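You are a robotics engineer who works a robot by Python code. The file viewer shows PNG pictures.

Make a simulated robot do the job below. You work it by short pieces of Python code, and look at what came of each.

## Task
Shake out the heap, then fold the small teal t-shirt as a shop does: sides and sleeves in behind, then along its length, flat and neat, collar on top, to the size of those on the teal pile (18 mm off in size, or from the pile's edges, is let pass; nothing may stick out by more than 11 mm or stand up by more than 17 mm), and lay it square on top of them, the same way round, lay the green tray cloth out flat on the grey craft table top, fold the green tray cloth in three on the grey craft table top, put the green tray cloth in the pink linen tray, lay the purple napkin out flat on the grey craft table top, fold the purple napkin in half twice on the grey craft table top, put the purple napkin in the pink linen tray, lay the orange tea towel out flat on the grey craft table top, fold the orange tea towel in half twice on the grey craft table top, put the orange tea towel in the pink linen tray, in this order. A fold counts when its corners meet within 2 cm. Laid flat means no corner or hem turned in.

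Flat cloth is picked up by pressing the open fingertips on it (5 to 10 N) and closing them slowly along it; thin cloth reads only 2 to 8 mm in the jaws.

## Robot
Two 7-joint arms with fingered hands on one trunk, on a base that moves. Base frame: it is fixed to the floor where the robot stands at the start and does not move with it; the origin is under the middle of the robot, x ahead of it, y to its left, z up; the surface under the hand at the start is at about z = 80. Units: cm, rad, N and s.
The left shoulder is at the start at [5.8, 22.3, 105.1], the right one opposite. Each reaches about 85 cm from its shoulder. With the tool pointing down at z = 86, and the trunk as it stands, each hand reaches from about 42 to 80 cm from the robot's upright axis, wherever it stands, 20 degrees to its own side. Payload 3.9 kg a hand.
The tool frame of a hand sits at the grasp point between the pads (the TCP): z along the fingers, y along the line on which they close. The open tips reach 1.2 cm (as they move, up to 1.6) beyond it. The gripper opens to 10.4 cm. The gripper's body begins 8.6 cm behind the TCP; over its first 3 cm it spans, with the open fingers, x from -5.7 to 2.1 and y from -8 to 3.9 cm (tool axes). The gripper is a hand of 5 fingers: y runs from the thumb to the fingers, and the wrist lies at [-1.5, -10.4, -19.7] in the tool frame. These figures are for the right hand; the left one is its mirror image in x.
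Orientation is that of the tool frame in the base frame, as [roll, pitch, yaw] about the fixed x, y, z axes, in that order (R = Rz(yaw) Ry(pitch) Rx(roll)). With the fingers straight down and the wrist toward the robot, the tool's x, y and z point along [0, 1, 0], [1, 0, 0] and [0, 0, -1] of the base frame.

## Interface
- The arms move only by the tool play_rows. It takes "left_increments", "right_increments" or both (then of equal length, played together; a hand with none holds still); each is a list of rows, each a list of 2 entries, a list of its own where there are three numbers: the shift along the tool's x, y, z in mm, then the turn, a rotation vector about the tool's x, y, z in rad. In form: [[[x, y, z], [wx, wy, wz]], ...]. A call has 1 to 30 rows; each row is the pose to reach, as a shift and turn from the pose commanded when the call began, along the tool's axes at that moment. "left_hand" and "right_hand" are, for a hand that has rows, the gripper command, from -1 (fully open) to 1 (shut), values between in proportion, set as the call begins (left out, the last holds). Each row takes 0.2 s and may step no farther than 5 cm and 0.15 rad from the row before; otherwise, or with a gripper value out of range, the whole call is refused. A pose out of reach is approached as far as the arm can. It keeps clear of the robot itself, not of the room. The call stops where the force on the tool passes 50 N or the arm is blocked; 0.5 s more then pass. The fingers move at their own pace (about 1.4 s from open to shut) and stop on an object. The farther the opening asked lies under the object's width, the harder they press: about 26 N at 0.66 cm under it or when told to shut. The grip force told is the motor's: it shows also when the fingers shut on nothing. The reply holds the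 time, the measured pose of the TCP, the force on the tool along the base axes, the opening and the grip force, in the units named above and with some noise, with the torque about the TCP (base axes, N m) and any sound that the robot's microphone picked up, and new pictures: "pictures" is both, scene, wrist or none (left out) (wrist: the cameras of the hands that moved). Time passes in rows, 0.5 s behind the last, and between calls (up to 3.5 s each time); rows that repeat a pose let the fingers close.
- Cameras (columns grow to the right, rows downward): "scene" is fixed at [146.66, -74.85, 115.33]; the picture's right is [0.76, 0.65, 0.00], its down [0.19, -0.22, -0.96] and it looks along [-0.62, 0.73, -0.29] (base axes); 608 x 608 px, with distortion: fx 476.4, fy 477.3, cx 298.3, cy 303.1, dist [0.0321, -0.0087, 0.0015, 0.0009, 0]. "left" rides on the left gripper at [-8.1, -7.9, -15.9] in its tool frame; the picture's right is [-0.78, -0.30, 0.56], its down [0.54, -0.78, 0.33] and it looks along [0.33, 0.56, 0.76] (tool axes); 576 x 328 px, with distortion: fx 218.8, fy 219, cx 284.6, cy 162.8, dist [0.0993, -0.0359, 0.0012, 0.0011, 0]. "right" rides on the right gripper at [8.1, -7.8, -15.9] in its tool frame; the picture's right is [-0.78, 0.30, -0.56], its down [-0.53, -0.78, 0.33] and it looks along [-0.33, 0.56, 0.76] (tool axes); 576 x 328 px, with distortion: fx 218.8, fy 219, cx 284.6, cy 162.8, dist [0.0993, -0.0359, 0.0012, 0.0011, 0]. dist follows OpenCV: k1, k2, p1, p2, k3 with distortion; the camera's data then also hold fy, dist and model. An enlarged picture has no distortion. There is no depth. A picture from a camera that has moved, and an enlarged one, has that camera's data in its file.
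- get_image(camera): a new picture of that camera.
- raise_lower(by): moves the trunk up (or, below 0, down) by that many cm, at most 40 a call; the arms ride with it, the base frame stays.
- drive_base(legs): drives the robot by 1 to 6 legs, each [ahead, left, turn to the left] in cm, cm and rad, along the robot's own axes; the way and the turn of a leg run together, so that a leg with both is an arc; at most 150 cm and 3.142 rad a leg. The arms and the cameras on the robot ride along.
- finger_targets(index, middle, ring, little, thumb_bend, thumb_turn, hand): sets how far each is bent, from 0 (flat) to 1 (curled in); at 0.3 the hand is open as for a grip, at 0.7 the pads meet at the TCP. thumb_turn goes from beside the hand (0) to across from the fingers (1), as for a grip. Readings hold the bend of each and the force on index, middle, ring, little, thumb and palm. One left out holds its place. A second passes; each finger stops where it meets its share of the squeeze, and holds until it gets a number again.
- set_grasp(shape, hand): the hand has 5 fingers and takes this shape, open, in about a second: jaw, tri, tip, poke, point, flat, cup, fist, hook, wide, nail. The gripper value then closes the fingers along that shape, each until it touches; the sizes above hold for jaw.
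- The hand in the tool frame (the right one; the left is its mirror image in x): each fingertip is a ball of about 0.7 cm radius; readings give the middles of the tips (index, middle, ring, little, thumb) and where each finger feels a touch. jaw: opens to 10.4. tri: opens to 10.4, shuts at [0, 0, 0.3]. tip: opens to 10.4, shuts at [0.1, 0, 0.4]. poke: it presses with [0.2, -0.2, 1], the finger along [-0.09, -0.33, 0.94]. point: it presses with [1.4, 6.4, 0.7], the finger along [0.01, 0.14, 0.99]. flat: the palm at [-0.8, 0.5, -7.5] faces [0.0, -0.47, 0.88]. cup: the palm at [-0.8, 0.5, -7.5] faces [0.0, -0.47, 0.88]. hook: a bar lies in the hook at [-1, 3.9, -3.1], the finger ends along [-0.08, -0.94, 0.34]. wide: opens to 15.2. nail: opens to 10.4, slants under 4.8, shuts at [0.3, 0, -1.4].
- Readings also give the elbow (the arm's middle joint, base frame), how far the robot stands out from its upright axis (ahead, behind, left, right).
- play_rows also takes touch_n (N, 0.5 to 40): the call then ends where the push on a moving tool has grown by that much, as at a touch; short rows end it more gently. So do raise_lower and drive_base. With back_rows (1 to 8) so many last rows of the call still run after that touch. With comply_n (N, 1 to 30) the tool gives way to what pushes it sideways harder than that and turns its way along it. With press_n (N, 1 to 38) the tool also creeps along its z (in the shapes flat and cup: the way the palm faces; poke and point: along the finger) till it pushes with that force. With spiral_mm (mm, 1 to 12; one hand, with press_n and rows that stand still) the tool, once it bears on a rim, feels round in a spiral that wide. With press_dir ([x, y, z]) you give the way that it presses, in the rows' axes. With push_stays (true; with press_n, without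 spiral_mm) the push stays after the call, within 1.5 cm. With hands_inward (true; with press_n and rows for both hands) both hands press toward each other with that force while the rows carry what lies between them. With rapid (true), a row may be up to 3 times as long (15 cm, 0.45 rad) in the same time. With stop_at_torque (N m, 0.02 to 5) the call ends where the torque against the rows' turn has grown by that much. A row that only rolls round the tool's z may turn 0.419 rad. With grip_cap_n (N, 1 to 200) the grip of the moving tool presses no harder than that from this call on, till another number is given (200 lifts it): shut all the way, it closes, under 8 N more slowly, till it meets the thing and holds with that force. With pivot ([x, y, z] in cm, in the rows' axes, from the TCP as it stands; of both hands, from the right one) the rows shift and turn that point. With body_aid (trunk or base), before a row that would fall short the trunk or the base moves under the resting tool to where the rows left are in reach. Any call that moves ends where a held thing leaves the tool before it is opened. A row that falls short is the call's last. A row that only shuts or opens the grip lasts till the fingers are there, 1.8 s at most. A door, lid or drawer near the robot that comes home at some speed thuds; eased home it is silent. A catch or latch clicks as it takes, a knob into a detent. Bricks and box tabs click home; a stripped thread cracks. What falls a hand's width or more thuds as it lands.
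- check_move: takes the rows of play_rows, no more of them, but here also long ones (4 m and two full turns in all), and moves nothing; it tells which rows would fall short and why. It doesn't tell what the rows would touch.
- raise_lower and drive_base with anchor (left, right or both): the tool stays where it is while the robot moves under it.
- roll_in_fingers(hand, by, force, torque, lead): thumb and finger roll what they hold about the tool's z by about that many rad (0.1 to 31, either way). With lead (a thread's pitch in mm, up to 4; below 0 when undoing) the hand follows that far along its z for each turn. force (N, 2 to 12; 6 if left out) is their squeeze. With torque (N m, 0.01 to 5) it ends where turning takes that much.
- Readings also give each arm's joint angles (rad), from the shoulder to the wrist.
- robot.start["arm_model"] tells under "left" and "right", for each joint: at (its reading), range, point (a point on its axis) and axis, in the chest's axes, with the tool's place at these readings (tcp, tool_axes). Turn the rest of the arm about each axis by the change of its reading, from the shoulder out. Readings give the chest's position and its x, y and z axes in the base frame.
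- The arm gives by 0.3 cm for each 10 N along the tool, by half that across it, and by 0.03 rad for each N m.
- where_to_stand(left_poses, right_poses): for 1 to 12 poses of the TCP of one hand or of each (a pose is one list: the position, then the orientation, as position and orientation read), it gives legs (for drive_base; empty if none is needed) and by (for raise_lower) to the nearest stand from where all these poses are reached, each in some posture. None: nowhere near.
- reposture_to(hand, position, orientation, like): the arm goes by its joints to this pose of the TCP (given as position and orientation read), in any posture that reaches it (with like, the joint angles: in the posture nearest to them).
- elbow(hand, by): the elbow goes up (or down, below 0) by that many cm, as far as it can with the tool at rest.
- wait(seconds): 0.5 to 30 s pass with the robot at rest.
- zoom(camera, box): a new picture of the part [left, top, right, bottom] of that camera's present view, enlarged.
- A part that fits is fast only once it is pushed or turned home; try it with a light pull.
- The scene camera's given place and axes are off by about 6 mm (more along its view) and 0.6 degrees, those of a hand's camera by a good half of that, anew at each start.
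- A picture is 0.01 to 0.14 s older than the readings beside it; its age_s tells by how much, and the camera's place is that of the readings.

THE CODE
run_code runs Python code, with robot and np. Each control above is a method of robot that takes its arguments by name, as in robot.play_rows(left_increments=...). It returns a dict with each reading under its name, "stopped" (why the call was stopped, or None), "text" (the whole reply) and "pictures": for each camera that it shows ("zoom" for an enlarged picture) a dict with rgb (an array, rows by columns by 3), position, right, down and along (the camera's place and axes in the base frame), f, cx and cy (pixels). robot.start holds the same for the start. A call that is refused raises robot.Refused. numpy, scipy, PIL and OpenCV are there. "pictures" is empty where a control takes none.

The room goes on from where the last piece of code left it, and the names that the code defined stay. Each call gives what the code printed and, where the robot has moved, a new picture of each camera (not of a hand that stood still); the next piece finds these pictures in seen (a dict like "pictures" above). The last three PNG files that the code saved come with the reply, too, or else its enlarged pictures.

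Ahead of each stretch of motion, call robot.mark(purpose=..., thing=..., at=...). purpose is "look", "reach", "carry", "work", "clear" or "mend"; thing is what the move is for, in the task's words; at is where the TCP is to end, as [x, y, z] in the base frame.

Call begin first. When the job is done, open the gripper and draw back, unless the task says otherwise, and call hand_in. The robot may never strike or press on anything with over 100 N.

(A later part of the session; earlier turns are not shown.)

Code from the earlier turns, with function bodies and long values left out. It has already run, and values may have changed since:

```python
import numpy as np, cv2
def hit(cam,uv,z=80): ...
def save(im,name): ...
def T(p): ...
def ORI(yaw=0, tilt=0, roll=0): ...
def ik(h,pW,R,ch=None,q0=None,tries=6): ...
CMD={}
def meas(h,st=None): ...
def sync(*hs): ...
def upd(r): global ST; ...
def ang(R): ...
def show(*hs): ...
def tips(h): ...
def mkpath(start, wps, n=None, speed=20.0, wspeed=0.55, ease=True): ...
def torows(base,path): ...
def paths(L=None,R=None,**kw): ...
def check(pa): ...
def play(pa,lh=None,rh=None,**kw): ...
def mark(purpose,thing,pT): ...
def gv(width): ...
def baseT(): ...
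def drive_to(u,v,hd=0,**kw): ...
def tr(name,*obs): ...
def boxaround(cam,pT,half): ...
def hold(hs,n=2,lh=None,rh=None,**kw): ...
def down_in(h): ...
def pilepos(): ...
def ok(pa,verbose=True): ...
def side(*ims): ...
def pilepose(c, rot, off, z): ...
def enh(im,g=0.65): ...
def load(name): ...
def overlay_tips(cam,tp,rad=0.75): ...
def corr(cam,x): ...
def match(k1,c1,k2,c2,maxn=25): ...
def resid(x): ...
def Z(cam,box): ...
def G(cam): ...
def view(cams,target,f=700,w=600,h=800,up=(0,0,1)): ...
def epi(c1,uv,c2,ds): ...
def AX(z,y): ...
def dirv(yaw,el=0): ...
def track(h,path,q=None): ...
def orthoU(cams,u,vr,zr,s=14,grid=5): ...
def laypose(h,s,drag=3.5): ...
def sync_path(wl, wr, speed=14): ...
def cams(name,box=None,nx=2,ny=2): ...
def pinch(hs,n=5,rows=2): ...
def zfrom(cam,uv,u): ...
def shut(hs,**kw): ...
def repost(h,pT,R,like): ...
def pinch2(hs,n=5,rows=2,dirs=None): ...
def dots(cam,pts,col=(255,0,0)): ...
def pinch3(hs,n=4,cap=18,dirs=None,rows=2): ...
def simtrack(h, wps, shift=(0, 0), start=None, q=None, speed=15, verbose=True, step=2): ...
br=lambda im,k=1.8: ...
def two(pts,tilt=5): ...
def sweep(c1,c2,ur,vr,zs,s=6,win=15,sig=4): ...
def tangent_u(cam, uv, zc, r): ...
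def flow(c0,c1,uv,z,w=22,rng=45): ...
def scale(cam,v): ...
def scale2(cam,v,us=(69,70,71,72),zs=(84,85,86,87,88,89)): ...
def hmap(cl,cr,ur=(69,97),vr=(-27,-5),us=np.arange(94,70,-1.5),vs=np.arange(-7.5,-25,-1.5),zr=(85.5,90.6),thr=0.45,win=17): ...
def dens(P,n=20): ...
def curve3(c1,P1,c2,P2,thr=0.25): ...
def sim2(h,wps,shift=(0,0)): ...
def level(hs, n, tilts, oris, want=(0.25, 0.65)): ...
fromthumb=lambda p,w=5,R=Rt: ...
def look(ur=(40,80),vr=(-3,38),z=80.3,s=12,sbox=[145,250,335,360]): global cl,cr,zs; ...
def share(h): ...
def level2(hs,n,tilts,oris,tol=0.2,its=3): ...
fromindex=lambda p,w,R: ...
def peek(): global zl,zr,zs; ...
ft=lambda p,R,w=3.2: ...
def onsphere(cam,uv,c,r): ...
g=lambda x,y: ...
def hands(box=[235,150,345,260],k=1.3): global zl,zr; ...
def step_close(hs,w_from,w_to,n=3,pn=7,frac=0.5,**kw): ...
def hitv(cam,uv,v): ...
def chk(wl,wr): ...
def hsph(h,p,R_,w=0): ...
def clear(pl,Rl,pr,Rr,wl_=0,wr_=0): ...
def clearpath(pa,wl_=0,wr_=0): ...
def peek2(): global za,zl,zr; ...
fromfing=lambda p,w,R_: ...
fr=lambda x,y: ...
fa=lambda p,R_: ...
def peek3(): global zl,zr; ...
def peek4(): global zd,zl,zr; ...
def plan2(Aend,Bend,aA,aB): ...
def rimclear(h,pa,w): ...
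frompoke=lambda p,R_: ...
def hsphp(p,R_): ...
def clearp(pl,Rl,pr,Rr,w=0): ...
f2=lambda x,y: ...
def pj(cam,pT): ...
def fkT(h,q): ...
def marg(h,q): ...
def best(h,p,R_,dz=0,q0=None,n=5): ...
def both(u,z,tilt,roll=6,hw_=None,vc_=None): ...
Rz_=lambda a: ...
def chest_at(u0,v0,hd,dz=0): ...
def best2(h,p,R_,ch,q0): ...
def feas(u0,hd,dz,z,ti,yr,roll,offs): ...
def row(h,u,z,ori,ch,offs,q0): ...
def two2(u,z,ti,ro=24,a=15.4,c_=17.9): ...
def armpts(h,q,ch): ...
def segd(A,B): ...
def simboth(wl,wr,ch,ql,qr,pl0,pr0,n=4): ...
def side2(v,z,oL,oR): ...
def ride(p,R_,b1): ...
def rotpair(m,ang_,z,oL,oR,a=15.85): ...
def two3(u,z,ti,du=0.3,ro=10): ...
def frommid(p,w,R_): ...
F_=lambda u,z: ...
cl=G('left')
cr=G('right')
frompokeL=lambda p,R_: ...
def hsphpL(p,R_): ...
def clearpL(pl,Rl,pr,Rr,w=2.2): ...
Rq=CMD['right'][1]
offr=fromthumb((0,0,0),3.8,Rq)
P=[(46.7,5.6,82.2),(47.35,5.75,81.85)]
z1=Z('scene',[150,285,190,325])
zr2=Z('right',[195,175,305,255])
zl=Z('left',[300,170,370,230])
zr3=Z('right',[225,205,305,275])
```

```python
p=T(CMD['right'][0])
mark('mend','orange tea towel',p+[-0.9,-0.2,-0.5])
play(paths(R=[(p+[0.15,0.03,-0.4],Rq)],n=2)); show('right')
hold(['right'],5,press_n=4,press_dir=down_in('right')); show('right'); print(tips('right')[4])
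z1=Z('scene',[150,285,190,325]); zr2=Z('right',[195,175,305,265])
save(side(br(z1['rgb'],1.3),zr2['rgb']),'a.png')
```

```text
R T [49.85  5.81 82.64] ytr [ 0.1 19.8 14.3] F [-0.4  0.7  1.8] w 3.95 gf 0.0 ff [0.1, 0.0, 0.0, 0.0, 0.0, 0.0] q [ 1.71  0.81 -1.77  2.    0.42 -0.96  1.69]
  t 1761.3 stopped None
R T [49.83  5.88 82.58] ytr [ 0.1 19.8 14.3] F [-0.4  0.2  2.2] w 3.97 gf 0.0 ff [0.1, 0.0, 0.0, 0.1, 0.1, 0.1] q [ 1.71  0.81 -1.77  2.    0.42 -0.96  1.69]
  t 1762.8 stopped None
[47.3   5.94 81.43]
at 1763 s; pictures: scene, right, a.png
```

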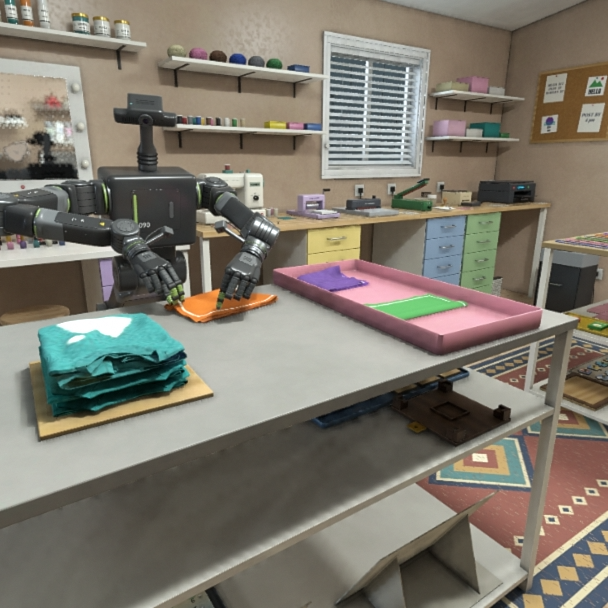

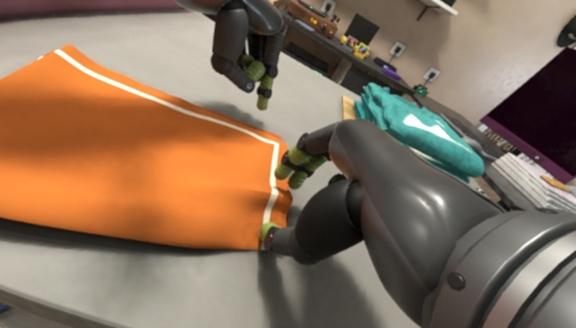

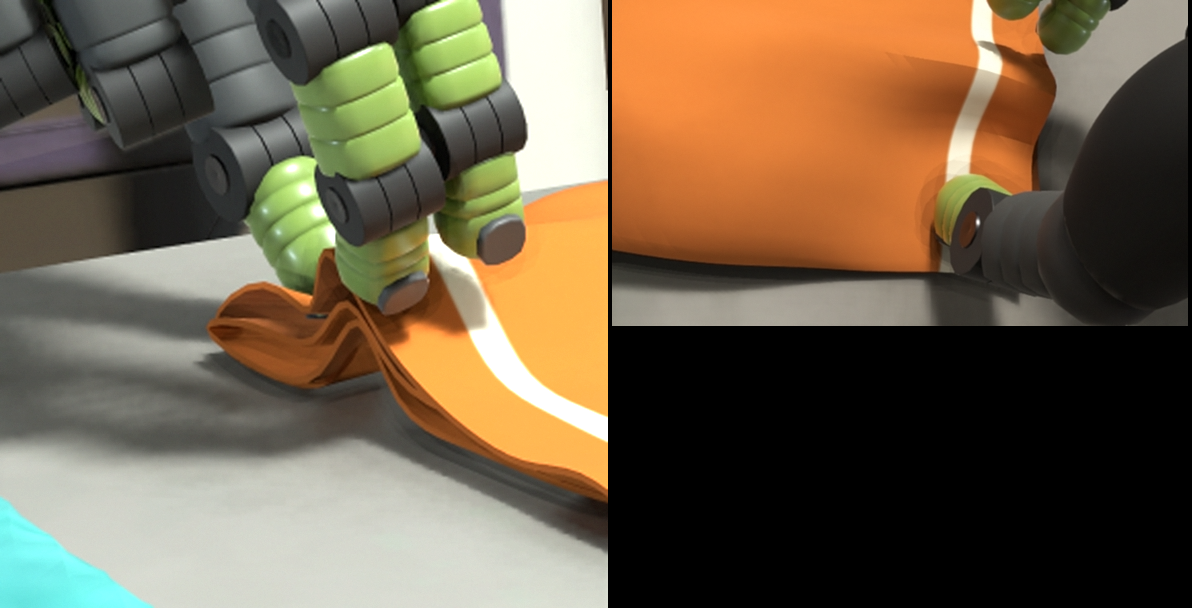

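```python
p=T(CMD['right'][0])
mark('mend','orange tea towel',p+[-1.7,-0.4,0])
play(paths(R=[(p+[-1.7,-0.4,-0.05],Rq)],n=8),press_n=4,press_dir=down_in('right')); show('right'); print(tips('right')[4])
z1=Z('scene',[150,285,190,325]); zr2=Z('right',[195,175,305,265]); zl=Z('left',[300,170,370,230])
save(side(br(z1['rgb'],1.3),zr2['rgb']),'a.png'); save(zl['rgb'],'b.png')
```

```text
R T [48.26  5.51 82.42] ytr [ 0.2 20.2 14.2] F [ 1.  -0.5  4.1] w 3.93 gf 0.0 ff [0.0, 0.0, 0.0, 0.0, 0.0, 0.0] q [ 1.69  0.84 -1.76  2.06  0.38 -0.99  1.71]
  t 1764.9 stopped None
[45.64  5.59 81.11]
at 1765 s; pictures: scene, right, a.png, b.png
```

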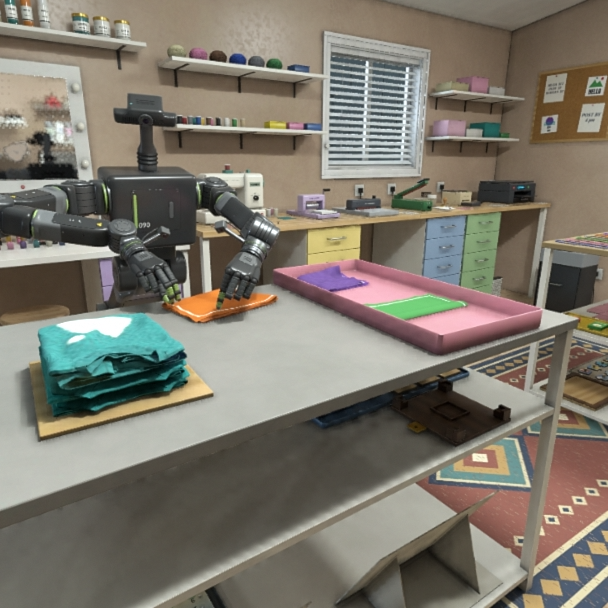

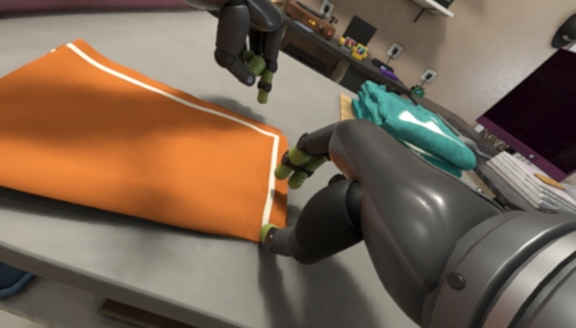

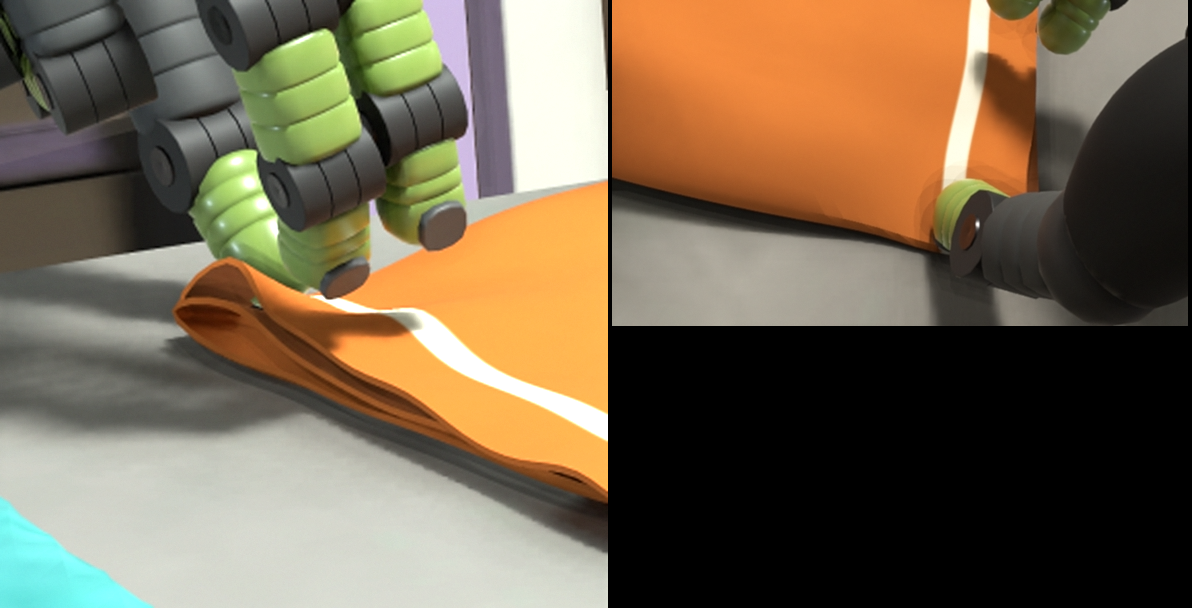

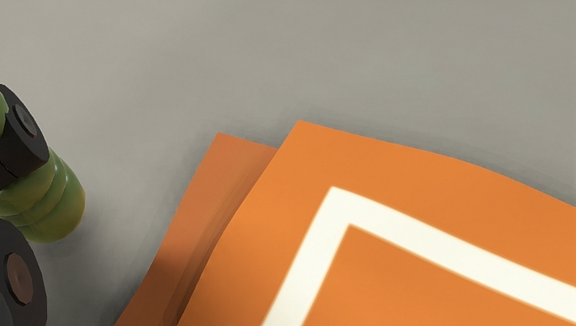

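```python
ims=[Z('scene',[192,315,216,333]) for i in range(6)]
zs=dict(ims[0]); zs['rgb']=np.mean([i['rgb'] for i in ims],axis=0).astype(np.uint8)
g=(255*(zs['rgb']/255.)**0.55).astype(np.uint8)
ims2=[Z('scene',[205,295,285,335]) for i in range(4)]
zs2=dict(ims2[0]); zs2['rgb']=np.mean([i['rgb'] for i in ims2],axis=0).astype(np.uint8)
save(side(g,(255*(zs2['rgb']/255.)**0.7).astype(np.uint8)),'a.png')
for p in [(62.9,8.5,80.15),(63.2,7.3,80.7),(62.2,6.2,80.7)]: print(p,pj(zs,p))
```

```text
(62.9, 8.5, 80.15) [315.9 266.6]
(63.2, 7.3, 80.7) [243.2 250.3]
(62.2, 6.2, 80.7) [144.7 244.4]
at 1765 s; pictures: a.png
```

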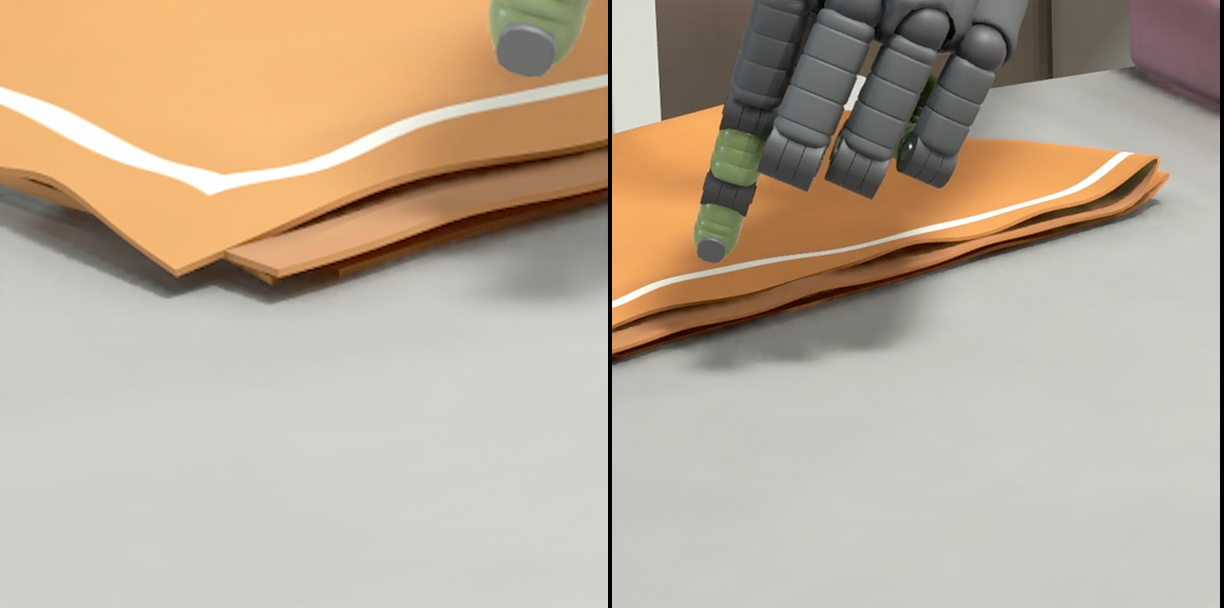

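```python
def avgZ(cam,box,n=4,gam=1.0):
    ims=[Z(cam,box) for i in range(n)]; z=dict(ims[0]); z['rgb']=(255*(np.mean([i['rgb'] for i in ims],axis=0)/255.)**gam).astype(np.uint8); return z
zs2=avgZ('scene',[252,282,284,314],gam=0.75); zr=avgZ('right',[30,20,130,90],gam=0.9); zr3=avgZ('right',[0,30,200,230])
save(side(zs2['rgb'],zr['rgb']),'a.png'); save(zr3['rgb'],'b.png')
```

```text
at 1765 s; pictures: a.png, b.png
```

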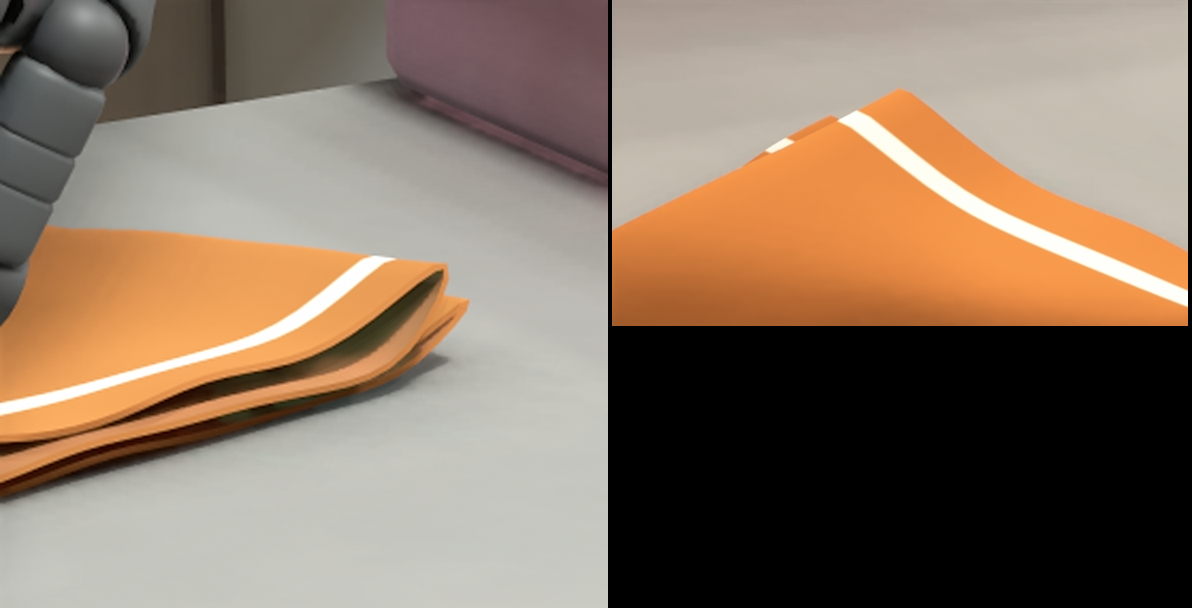

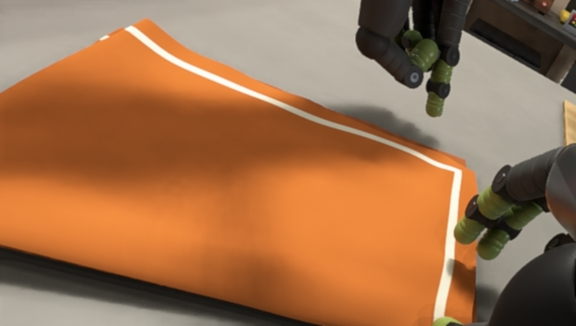

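```python
tr('top loop',(zs2,(446,266)),(zr,(903-612,90)))
tr('bottom loop',(zs2,(468,301)),(zr,(830-612,116)))
tr('stripe top',(zs2,(380,257)),(zr,(850-612,115)))
zr4=avgZ('right',[0,100,140,240]); save(zr4['rgb'],'a.png')
zs3=avgZ('scene',[150,275,290,335]); save(zs3['rgb'],'b.png')
```

```text
top loop [58.17 30.42 81.98] [0.01 0.01]
bottom loop [57.3  31.35 81.04] [0.02 0.02]
stripe top [56.52 30.12 81.81] [0.03 0.03]
at 1765 s; pictures: a.png, b.png
```

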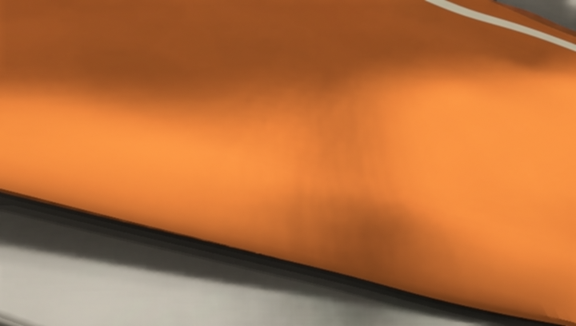

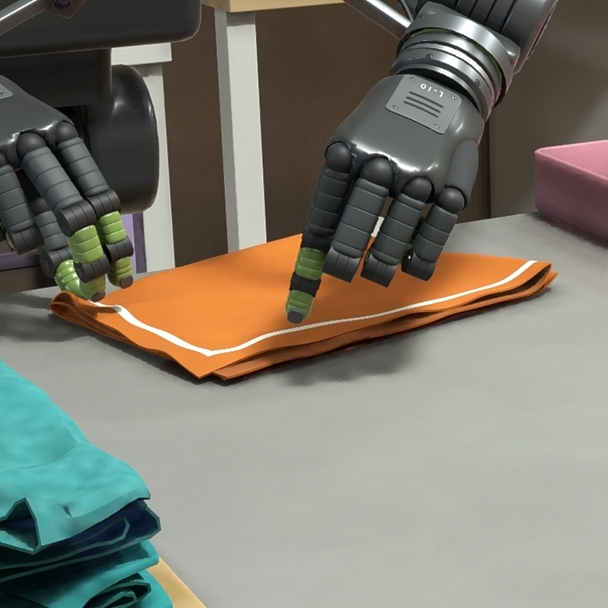

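```python
Rp=ORI(-10,20,0)
pA=frompokeL((56.6,28.6,83.5),Rp)
wps=[((60.5,19,85),ORI(-21,17,-14)),(pA,Rp)]
print(sim2('left',wps))
pa=paths(L=wps,speed=14)
if ok(pa):
    mark('mend','orange tea towel',pA)
    play(pa); show(); print(tips('left')[0])
    zs2=avgZ('scene',[252,282,284,314],gam=0.75); zl=avgZ('left',[250,170,350,250]); zr=avgZ('right',[30,20,130,90],gam=0.9)
    save(side(zs2['rgb'],np.vstack([zl['rgb'],zr['rgb']])),'a.png')
```

```text
(np.float64(0.0), array([ 1.2 ,  0.18, -0.99,  0.94,  0.44, -1.15,  0.09]), array([ 1.38,  0.58, -0.94,  1.73,  1.26, -0.83,  0.83]), array([ 1.2 ,  0.58, -0.99,  1.73,  0.44, -1.15,  0.83]), array([22., 56., 91.]))
OK
L T [56.57 29.02 83.51] ytr [-10.4  19.7   0.2] F [ 0.4  0.1 -0.7] w 0.0 gf 0.0 ff [0.0, 0.0, 0.0, 0.0, 0.0, 0.0] q [ 1.25  0.6  -1.06  1.73  0.47 -1.13  0.87]
R T [48.23  5.42 82.5 ] ytr [ 0.2 20.1 14.2] F [ 0.6 -0.1  4.1] w 4.01 gf 0.1 ff [0.1, 0.0, 0.1, 0.0, 0.0, 0.0] q [ 1.7   0.84 -1.76  2.07  0.38 -0.99  1.7 ]
  t 1767.4 stopped None
[56.55 28.73 83.27]
at 1767 s; pictures: scene, left, a.png
```

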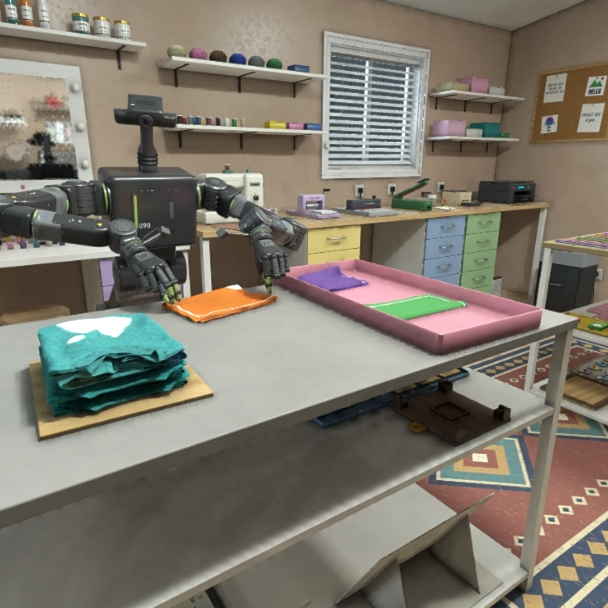

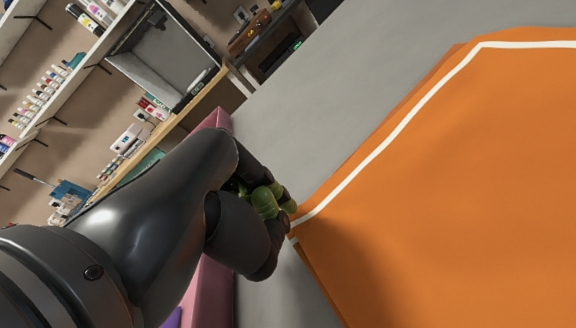

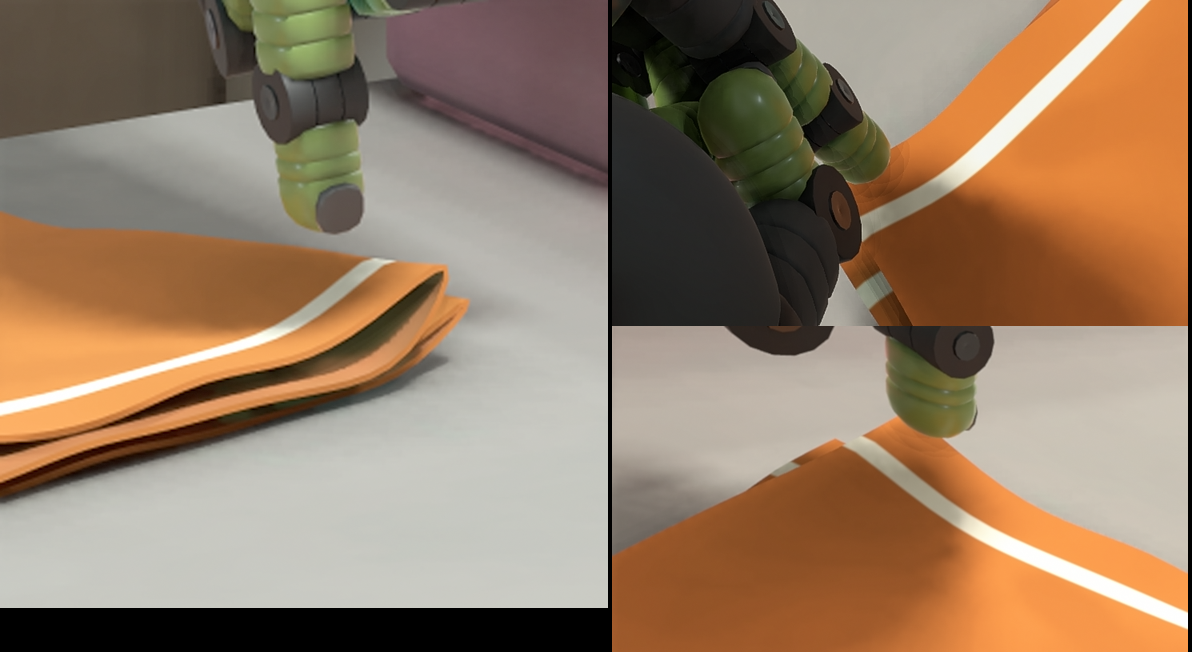

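```python
offl=tips('left')[0]-T(CMD['left'][0]); print(offl)
P=[(56.6,28.8,82.25),(56.5,29.4,82.0),(56.35,30.15,81.8)]
mark('mend','orange tea towel',np.array(P[-1])-offl)
play(paths(L=[(np.array(p)-offl,Rp) for p in P],speed=2.5)); show(); print(tips('left')[0])
def chk():
    global zs,zs2,zl,zr
    zs=avgZ('scene',[192,315,216,333],gam=0.6); zs2=avgZ('scene',[252,282,284,314],gam=0.75)
    save(side(zs['rgb'],zs2['rgb']),'a.png')
chk()
```

```text
[-0.01 -0.19 -0.5 ]
L T [56.57 30.36 82.18] ytr [-10.4  19.7   0.2] F [0.1 0.1 0.8] w 0.0 gf 0.1 ff [0.0, 0.0, 0.1, 0.0, 0.1, 0.0] q [ 1.22  0.64 -1.05  1.74  0.46 -1.09  0.86]
R T [48.21  5.41 82.5 ] ytr [ 0.2 20.1 14.2] F [ 0.1 -1.2  4.1] w 3.89 gf 0.1 ff [0.0, 0.1, 0.1, 0.0, 0.0, 0.0] q [ 1.7   0.84 -1.76  2.07  0.39 -0.99  1.7 ]
  t 1769.0 stopped None
[56.55 30.07 81.94]
at 1769 s; pictures: scene, left, a.png
```

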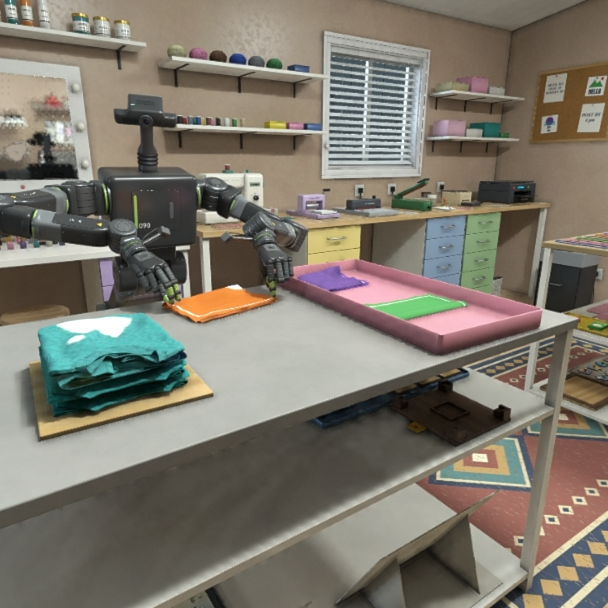

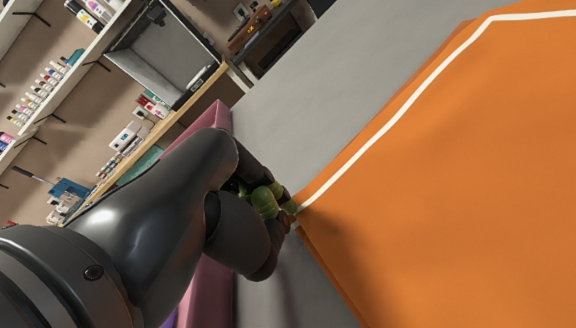

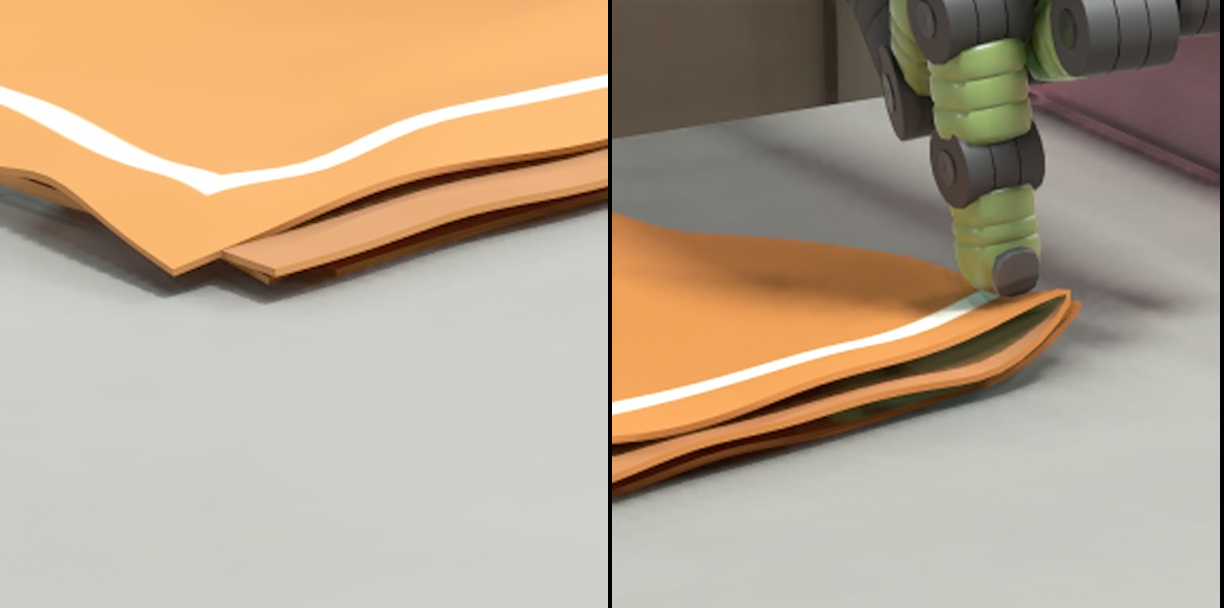

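```python
sync('left','right')
pl=T(CMD['left'][0]); pr=T(CMD['right'][0])
mark('reach','orange tea towel',pr+[1,0,3])
pa=sync_path([(pl+[0,0,1.0],Rp),(pl+[-1.5,-0.8,3.0],ORI(-8,15,-3))],[(pr+[0,0,1.0],Rq),(pr+[0.6,0.3,3.0],ORI(2,15,12))],speed=6)
play(pa); upd(robot.set_grasp(shape='tri',hand='left')); sync('left'); show()
z1=avgZ('scene',[150,285,190,325],n=2,gam=0.8); zs=avgZ('scene',[192,315,216,333],n=2,gam=0.6)
look(ur=(36,68),vr=(-2,36),z=80.6,s=12,sbox=[150,270,290,360])
save(side(z1['rgb'],zs['rgb']),'a.png')
```

```text
L T [54.86 29.47 85.18] ytr [-8.1 15.3 -2.9] F [ 0.2 -0.2  0.9] w 9.38 gf 0.1 ff [0.1, 0.0, 0.0, 0.0, 0.1, 0.0] q [ 1.29  0.63 -1.03  1.77  0.59 -1.22  0.88]
R T [48.73  5.85 85.21] ytr [ 1.8 15.3 11.8] F [-1.   0.6 -1. ] w 3.86 gf 0.1 ff [0.0, 0.0, 0.1, 0.1, 0.0, 0.0] q [ 1.8   0.81 -1.75  2.02  0.64 -1.01  1.55]
  t 1771.2 stopped None
at 1772 s; pictures: scene, right, left, b.png, c.png, a.png
```

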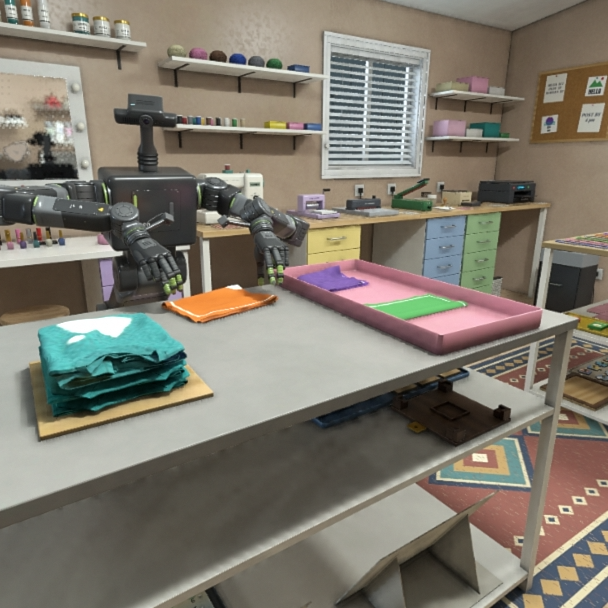

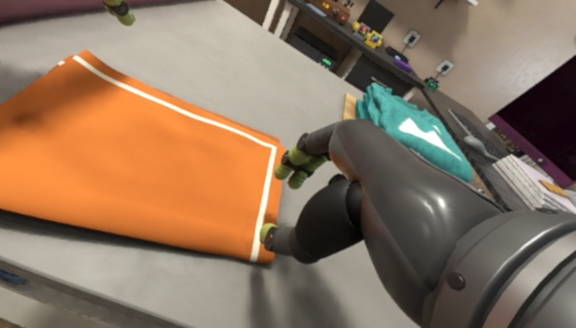

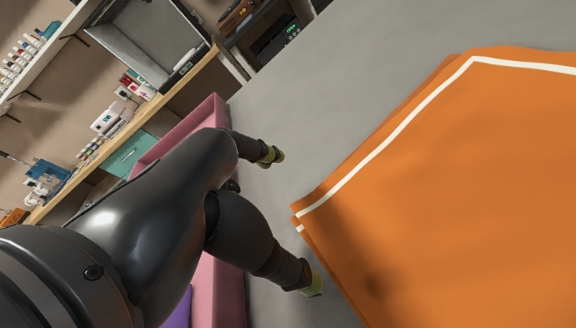

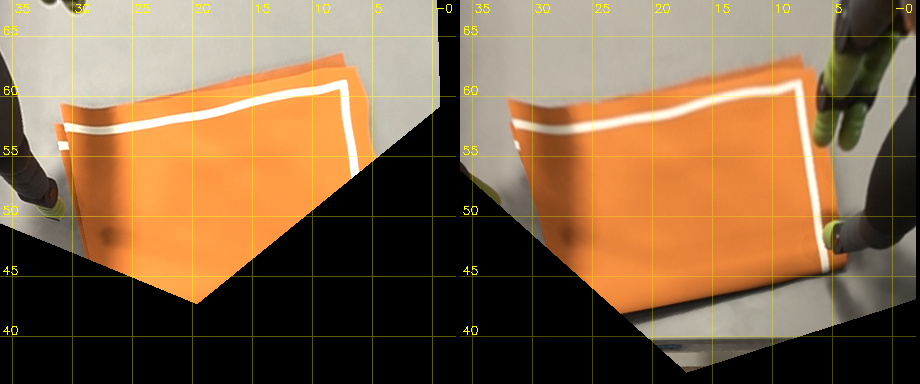

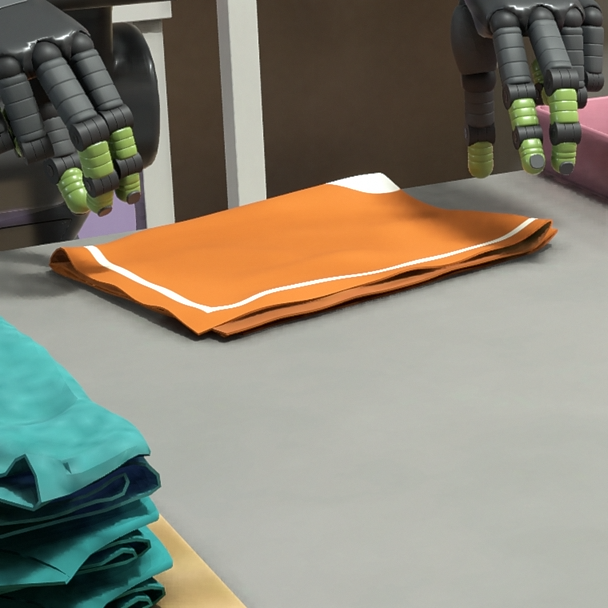

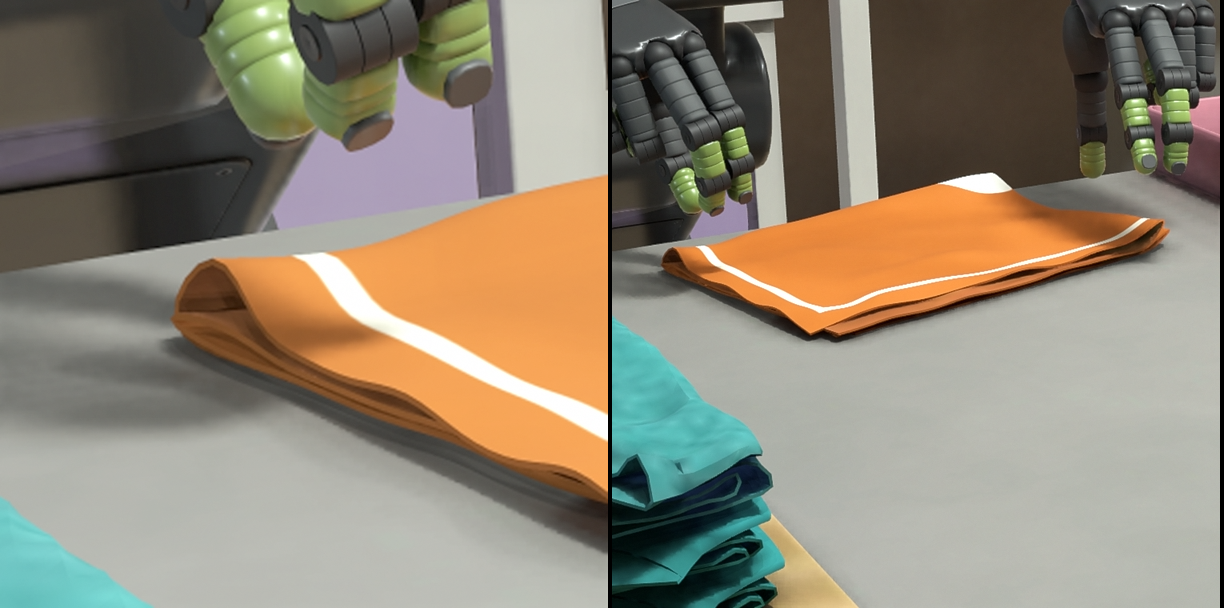

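```python
A0=np.array([45.7,3.7]); an=np.radians(12); e1=np.array([-np.sin(an),np.cos(an)]); e2=np.array([np.cos(an),np.sin(an)])
pR=A0+2.6*e1+5.2*e2; pL=A0+21.6*e1+5.2*e2; print(pR,pL)
RL_=ORI(12,0,-11); RR_=ORI(12,0,11)
wl=[(np.r_[pL,84.6],RL_)]; wr=[(np.r_[pR,84.0],RR_)]
pa=sync_path(wl,wr,speed=10)
c=clearpath(pa,2.2,2.2); print(clear(np.r_[pL,81.6],RL_,np.r_[pR,81.6],RR_,2.2,2.2))
if ok(pa) and c>1.2:
    mark('reach','orange tea towel',np.r_[pR,81.6])
    play(pa,lh=gv(2.2),rh=gv(2.2)); show()
    look(ur=(36,68),vr=(-2,36),z=80.6,s=12,sbox=[150,270,290,360])
```

```text
[50.25  7.32] [46.3  25.91]
clearance (4.6, 21, 21) row 5 of 6
(4.6, 21, 21)
OK
L T [46.36 25.95 84.57] ytr [ 12.2   0.  -10.7] F [ 0.6  0.7 -0.1] w 2.52 gf 6.4 ff [0.0, 0.0, 0.0, 0.0, 0.0, 0.1] q [ 1.27  0.52 -0.99  1.94  0.65 -1.7   1.33]
R T [50.26  7.38 83.65] ytr [11.8  0.  10.8] F [-0.2  1.  -0.8] w 2.36 gf 0.1 ff [0.0, 0.0, 0.0, 0.2, 0.1, 0.0] q [ 1.89  0.68 -1.8   1.72  1.21 -0.88  1.07]
  t 1773.3 stopped None
at 1773 s; pictures: scene, right, left, b.png, c.png, a.png
```

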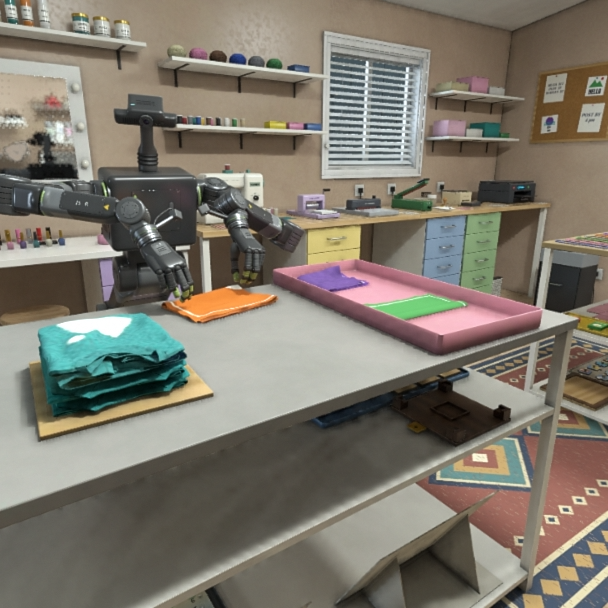

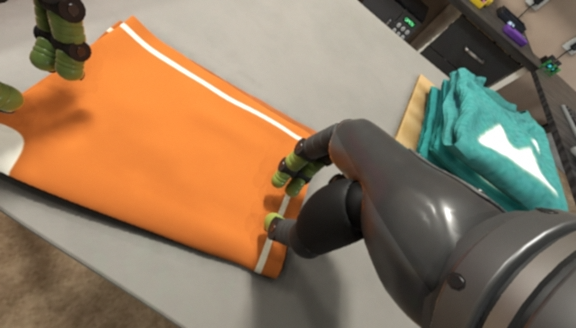

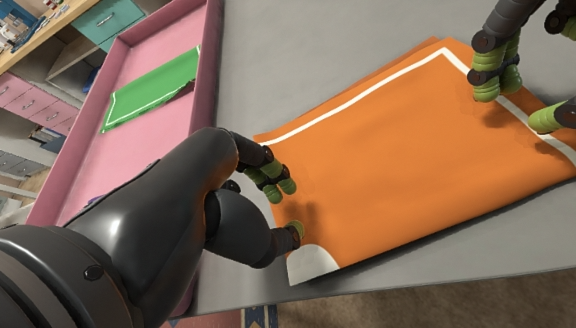

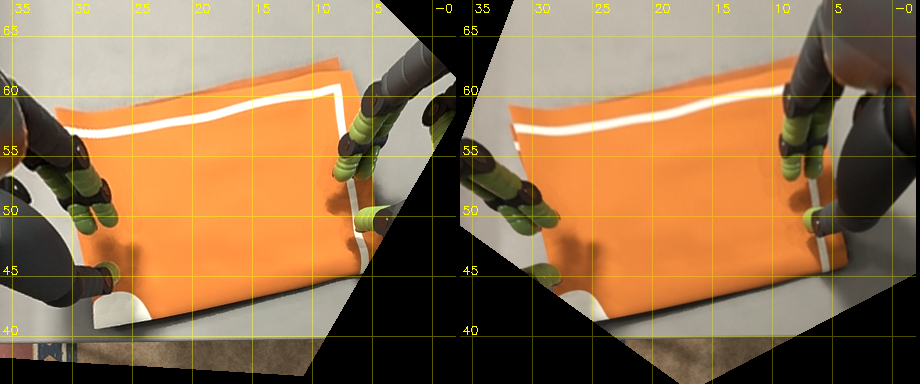

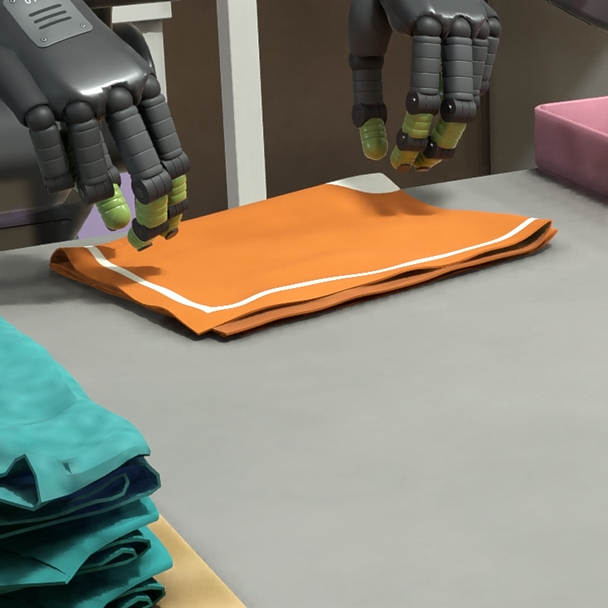

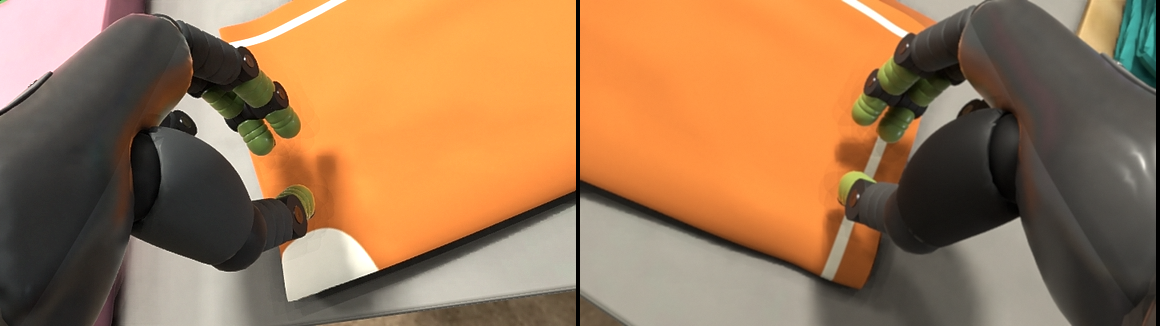

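```python
cL=cl[0]; cR=cr[0]
zl=avgZ('left',[270,225,370,305],n=2); zr=avgZ('right',[0,110,80,200],n=2); zs=avgZ('scene',[222,278,262,308],n=2)
save(side(zs['rgb'],np.vstack([zl['rgb'],zr['rgb']])),'a.png')
print(tips('left')[[0,1,4]],tips('right')[[0,1,4]])
```

```text
[[48.13 25.42 84.28]
 [47.73 27.1  84.15]
 [44.52 25.5  84.39]] [[51.8   8.67 83.41]
 [52.16  7.04 83.18]
 [48.36  7.07 83.29]]
at 1773 s; pictures: a.png
```

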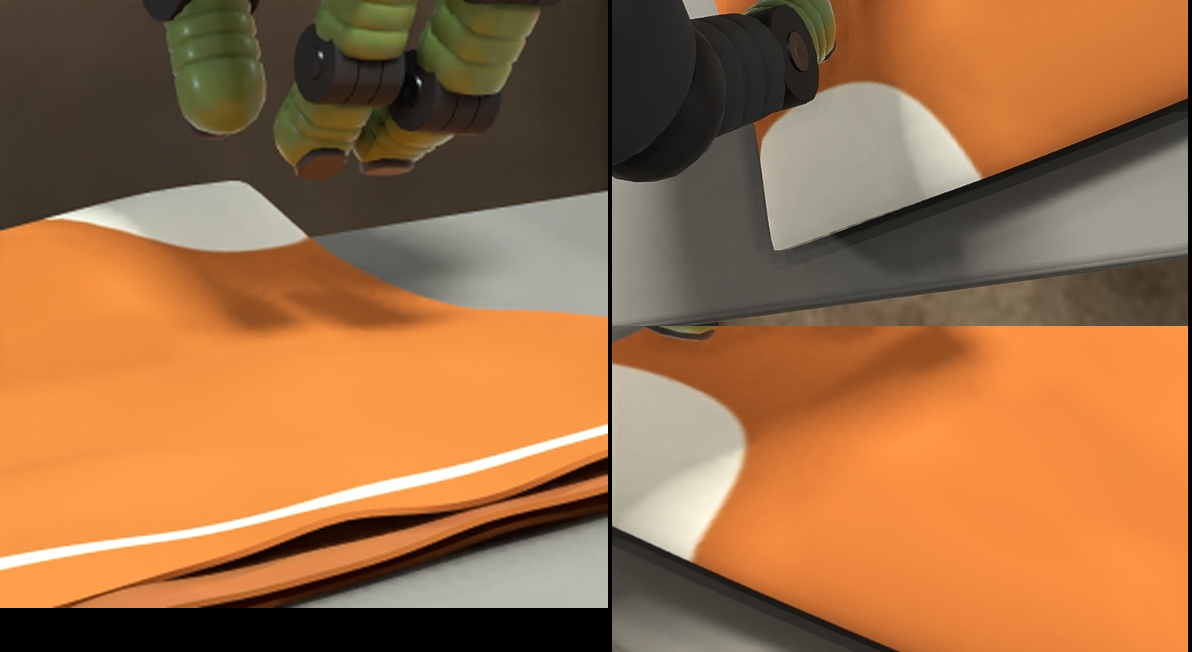

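```python
tr('corner',(zl,(775-612,250)),(zs,(242,182)))
tr('dot',(zl,(983-612,180)),(zr,(693-612,560-326)))
tr('dot',(zl,(983-612,180)),(zs,(52,218)))
tr('stripe',(cL,(575,172)),(cR,(258,272)))
for q in [(10,175),(100,210),(200,250),(258,272),(278,278)]: print(np.round(T(hit(cR,q,81.3)),2),np.round(T(hit(cR,q,82)),2))
for q in [(289,285),(340,268),(420,237),(500,205),(570,178)]: print(np.round(T(hit(cL,q,81.3)),2),np.round(T(hit(cL,q,82)),2))
```

```text
corner [40.56 27.75 81.36] [0.04 0.04]
dot [41.41 23.29 81.03] [0.1 0.1]
dot [41.33 23.33 81.39] [0.13 0.13]
stripe [45.86  4.93 78.6 ] [0.04 0.04]
[41.53 23.1  81.3 ] [41.53 22.65 82.  ]
[42.7 17.7 81.3] [42.66 17.45 82.  ]
[44.15 10.47 81.3 ] [44.06 10.48 82.  ]
[45.31  5.61 81.3 ] [45.18  5.78 82.  ]
[45.86  3.86 81.3 ] [45.71  4.1  82.  ]
[40.63 27.91 81.3 ] [40.6  27.62 82.  ]
[41.34 23.22 81.3 ] [41.29 23.09 82.  ]
[42.72 16.76 81.3 ] [42.62 16.85 82.  ]
[44.02 11.28 81.3 ] [43.88 11.56 82.  ]
[44.9   7.05 81.3 ] [44.73  7.47 82.  ]
at 1773 s; pictures: none, as the robot has not moved
```

```python
mark('reach','orange tea towel',np.r_[pR,81.6])
play(sync_path([(np.r_[pL,81.65],RL_)],[(np.r_[pR,81.7],RR_)],speed=4),touch_n=8); show()
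hold(['left','right'],6,press_n=7); show(); print(tips('left')[[0,1,4]],tips('right')[[0,1,4]])
zs=avgZ('scene',[150,270,290,360],n=1); save(zs['rgb'],'a.png')
```

```text
L T [46.41 25.77 81.69] ytr [ 12.2   0.  -10.7] F [-0.6  0.2 -0.6] w 2.33 gf 0.2 ff [0.0, 0.1, 0.0, 0.0, 0.1, 0.1] q [ 1.21  0.52 -1.01  1.93  0.59 -1.64  1.34]
R T [50.33  7.42 81.7 ] ytr [11.7  0.3 10.8] F [ 0.4 -0.6  2.8] w 2.38 gf 0.1 ff [0.0, 0.0, 0.1, 0.0, 0.1, 0.0] q [ 1.85  0.68 -1.8   1.72  1.15 -0.85  1.09]
  t 1774.8 stopped None
L T [46.52 25.9  81.61] ytr [ 12.2   0.4 -10.7] F [-0.4  0.7  7.7] w 2.0 gf 0.0 ff [0.1, 0.0, 0.0, 0.0, 0.1, 0.0] q [ 1.21  0.52 -1.02  1.92  0.58 -1.64  1.34]
R T [50.49  7.45 81.64] ytr [11.8  0.6 10.7] F [ 1.7 -0.9  6.9] w 2.32 gf 0.1 ff [0.0, 0.0, 0.0, 0.2, 0.0, 0.1] q [ 1.84  0.68 -1.8   1.71  1.14 -0.85  1.09]
  t 1776.6 stopped None
[[48.4  25.48 81.38]
 [48.01 27.05 81.04]
 [44.68 25.48 81.19]] [[52.04  8.74 81.42]
 [52.35  7.03 81.11]
 [48.59  7.14 81.26]]
at 1777 s; pictures: scene, right, left, a.png
```

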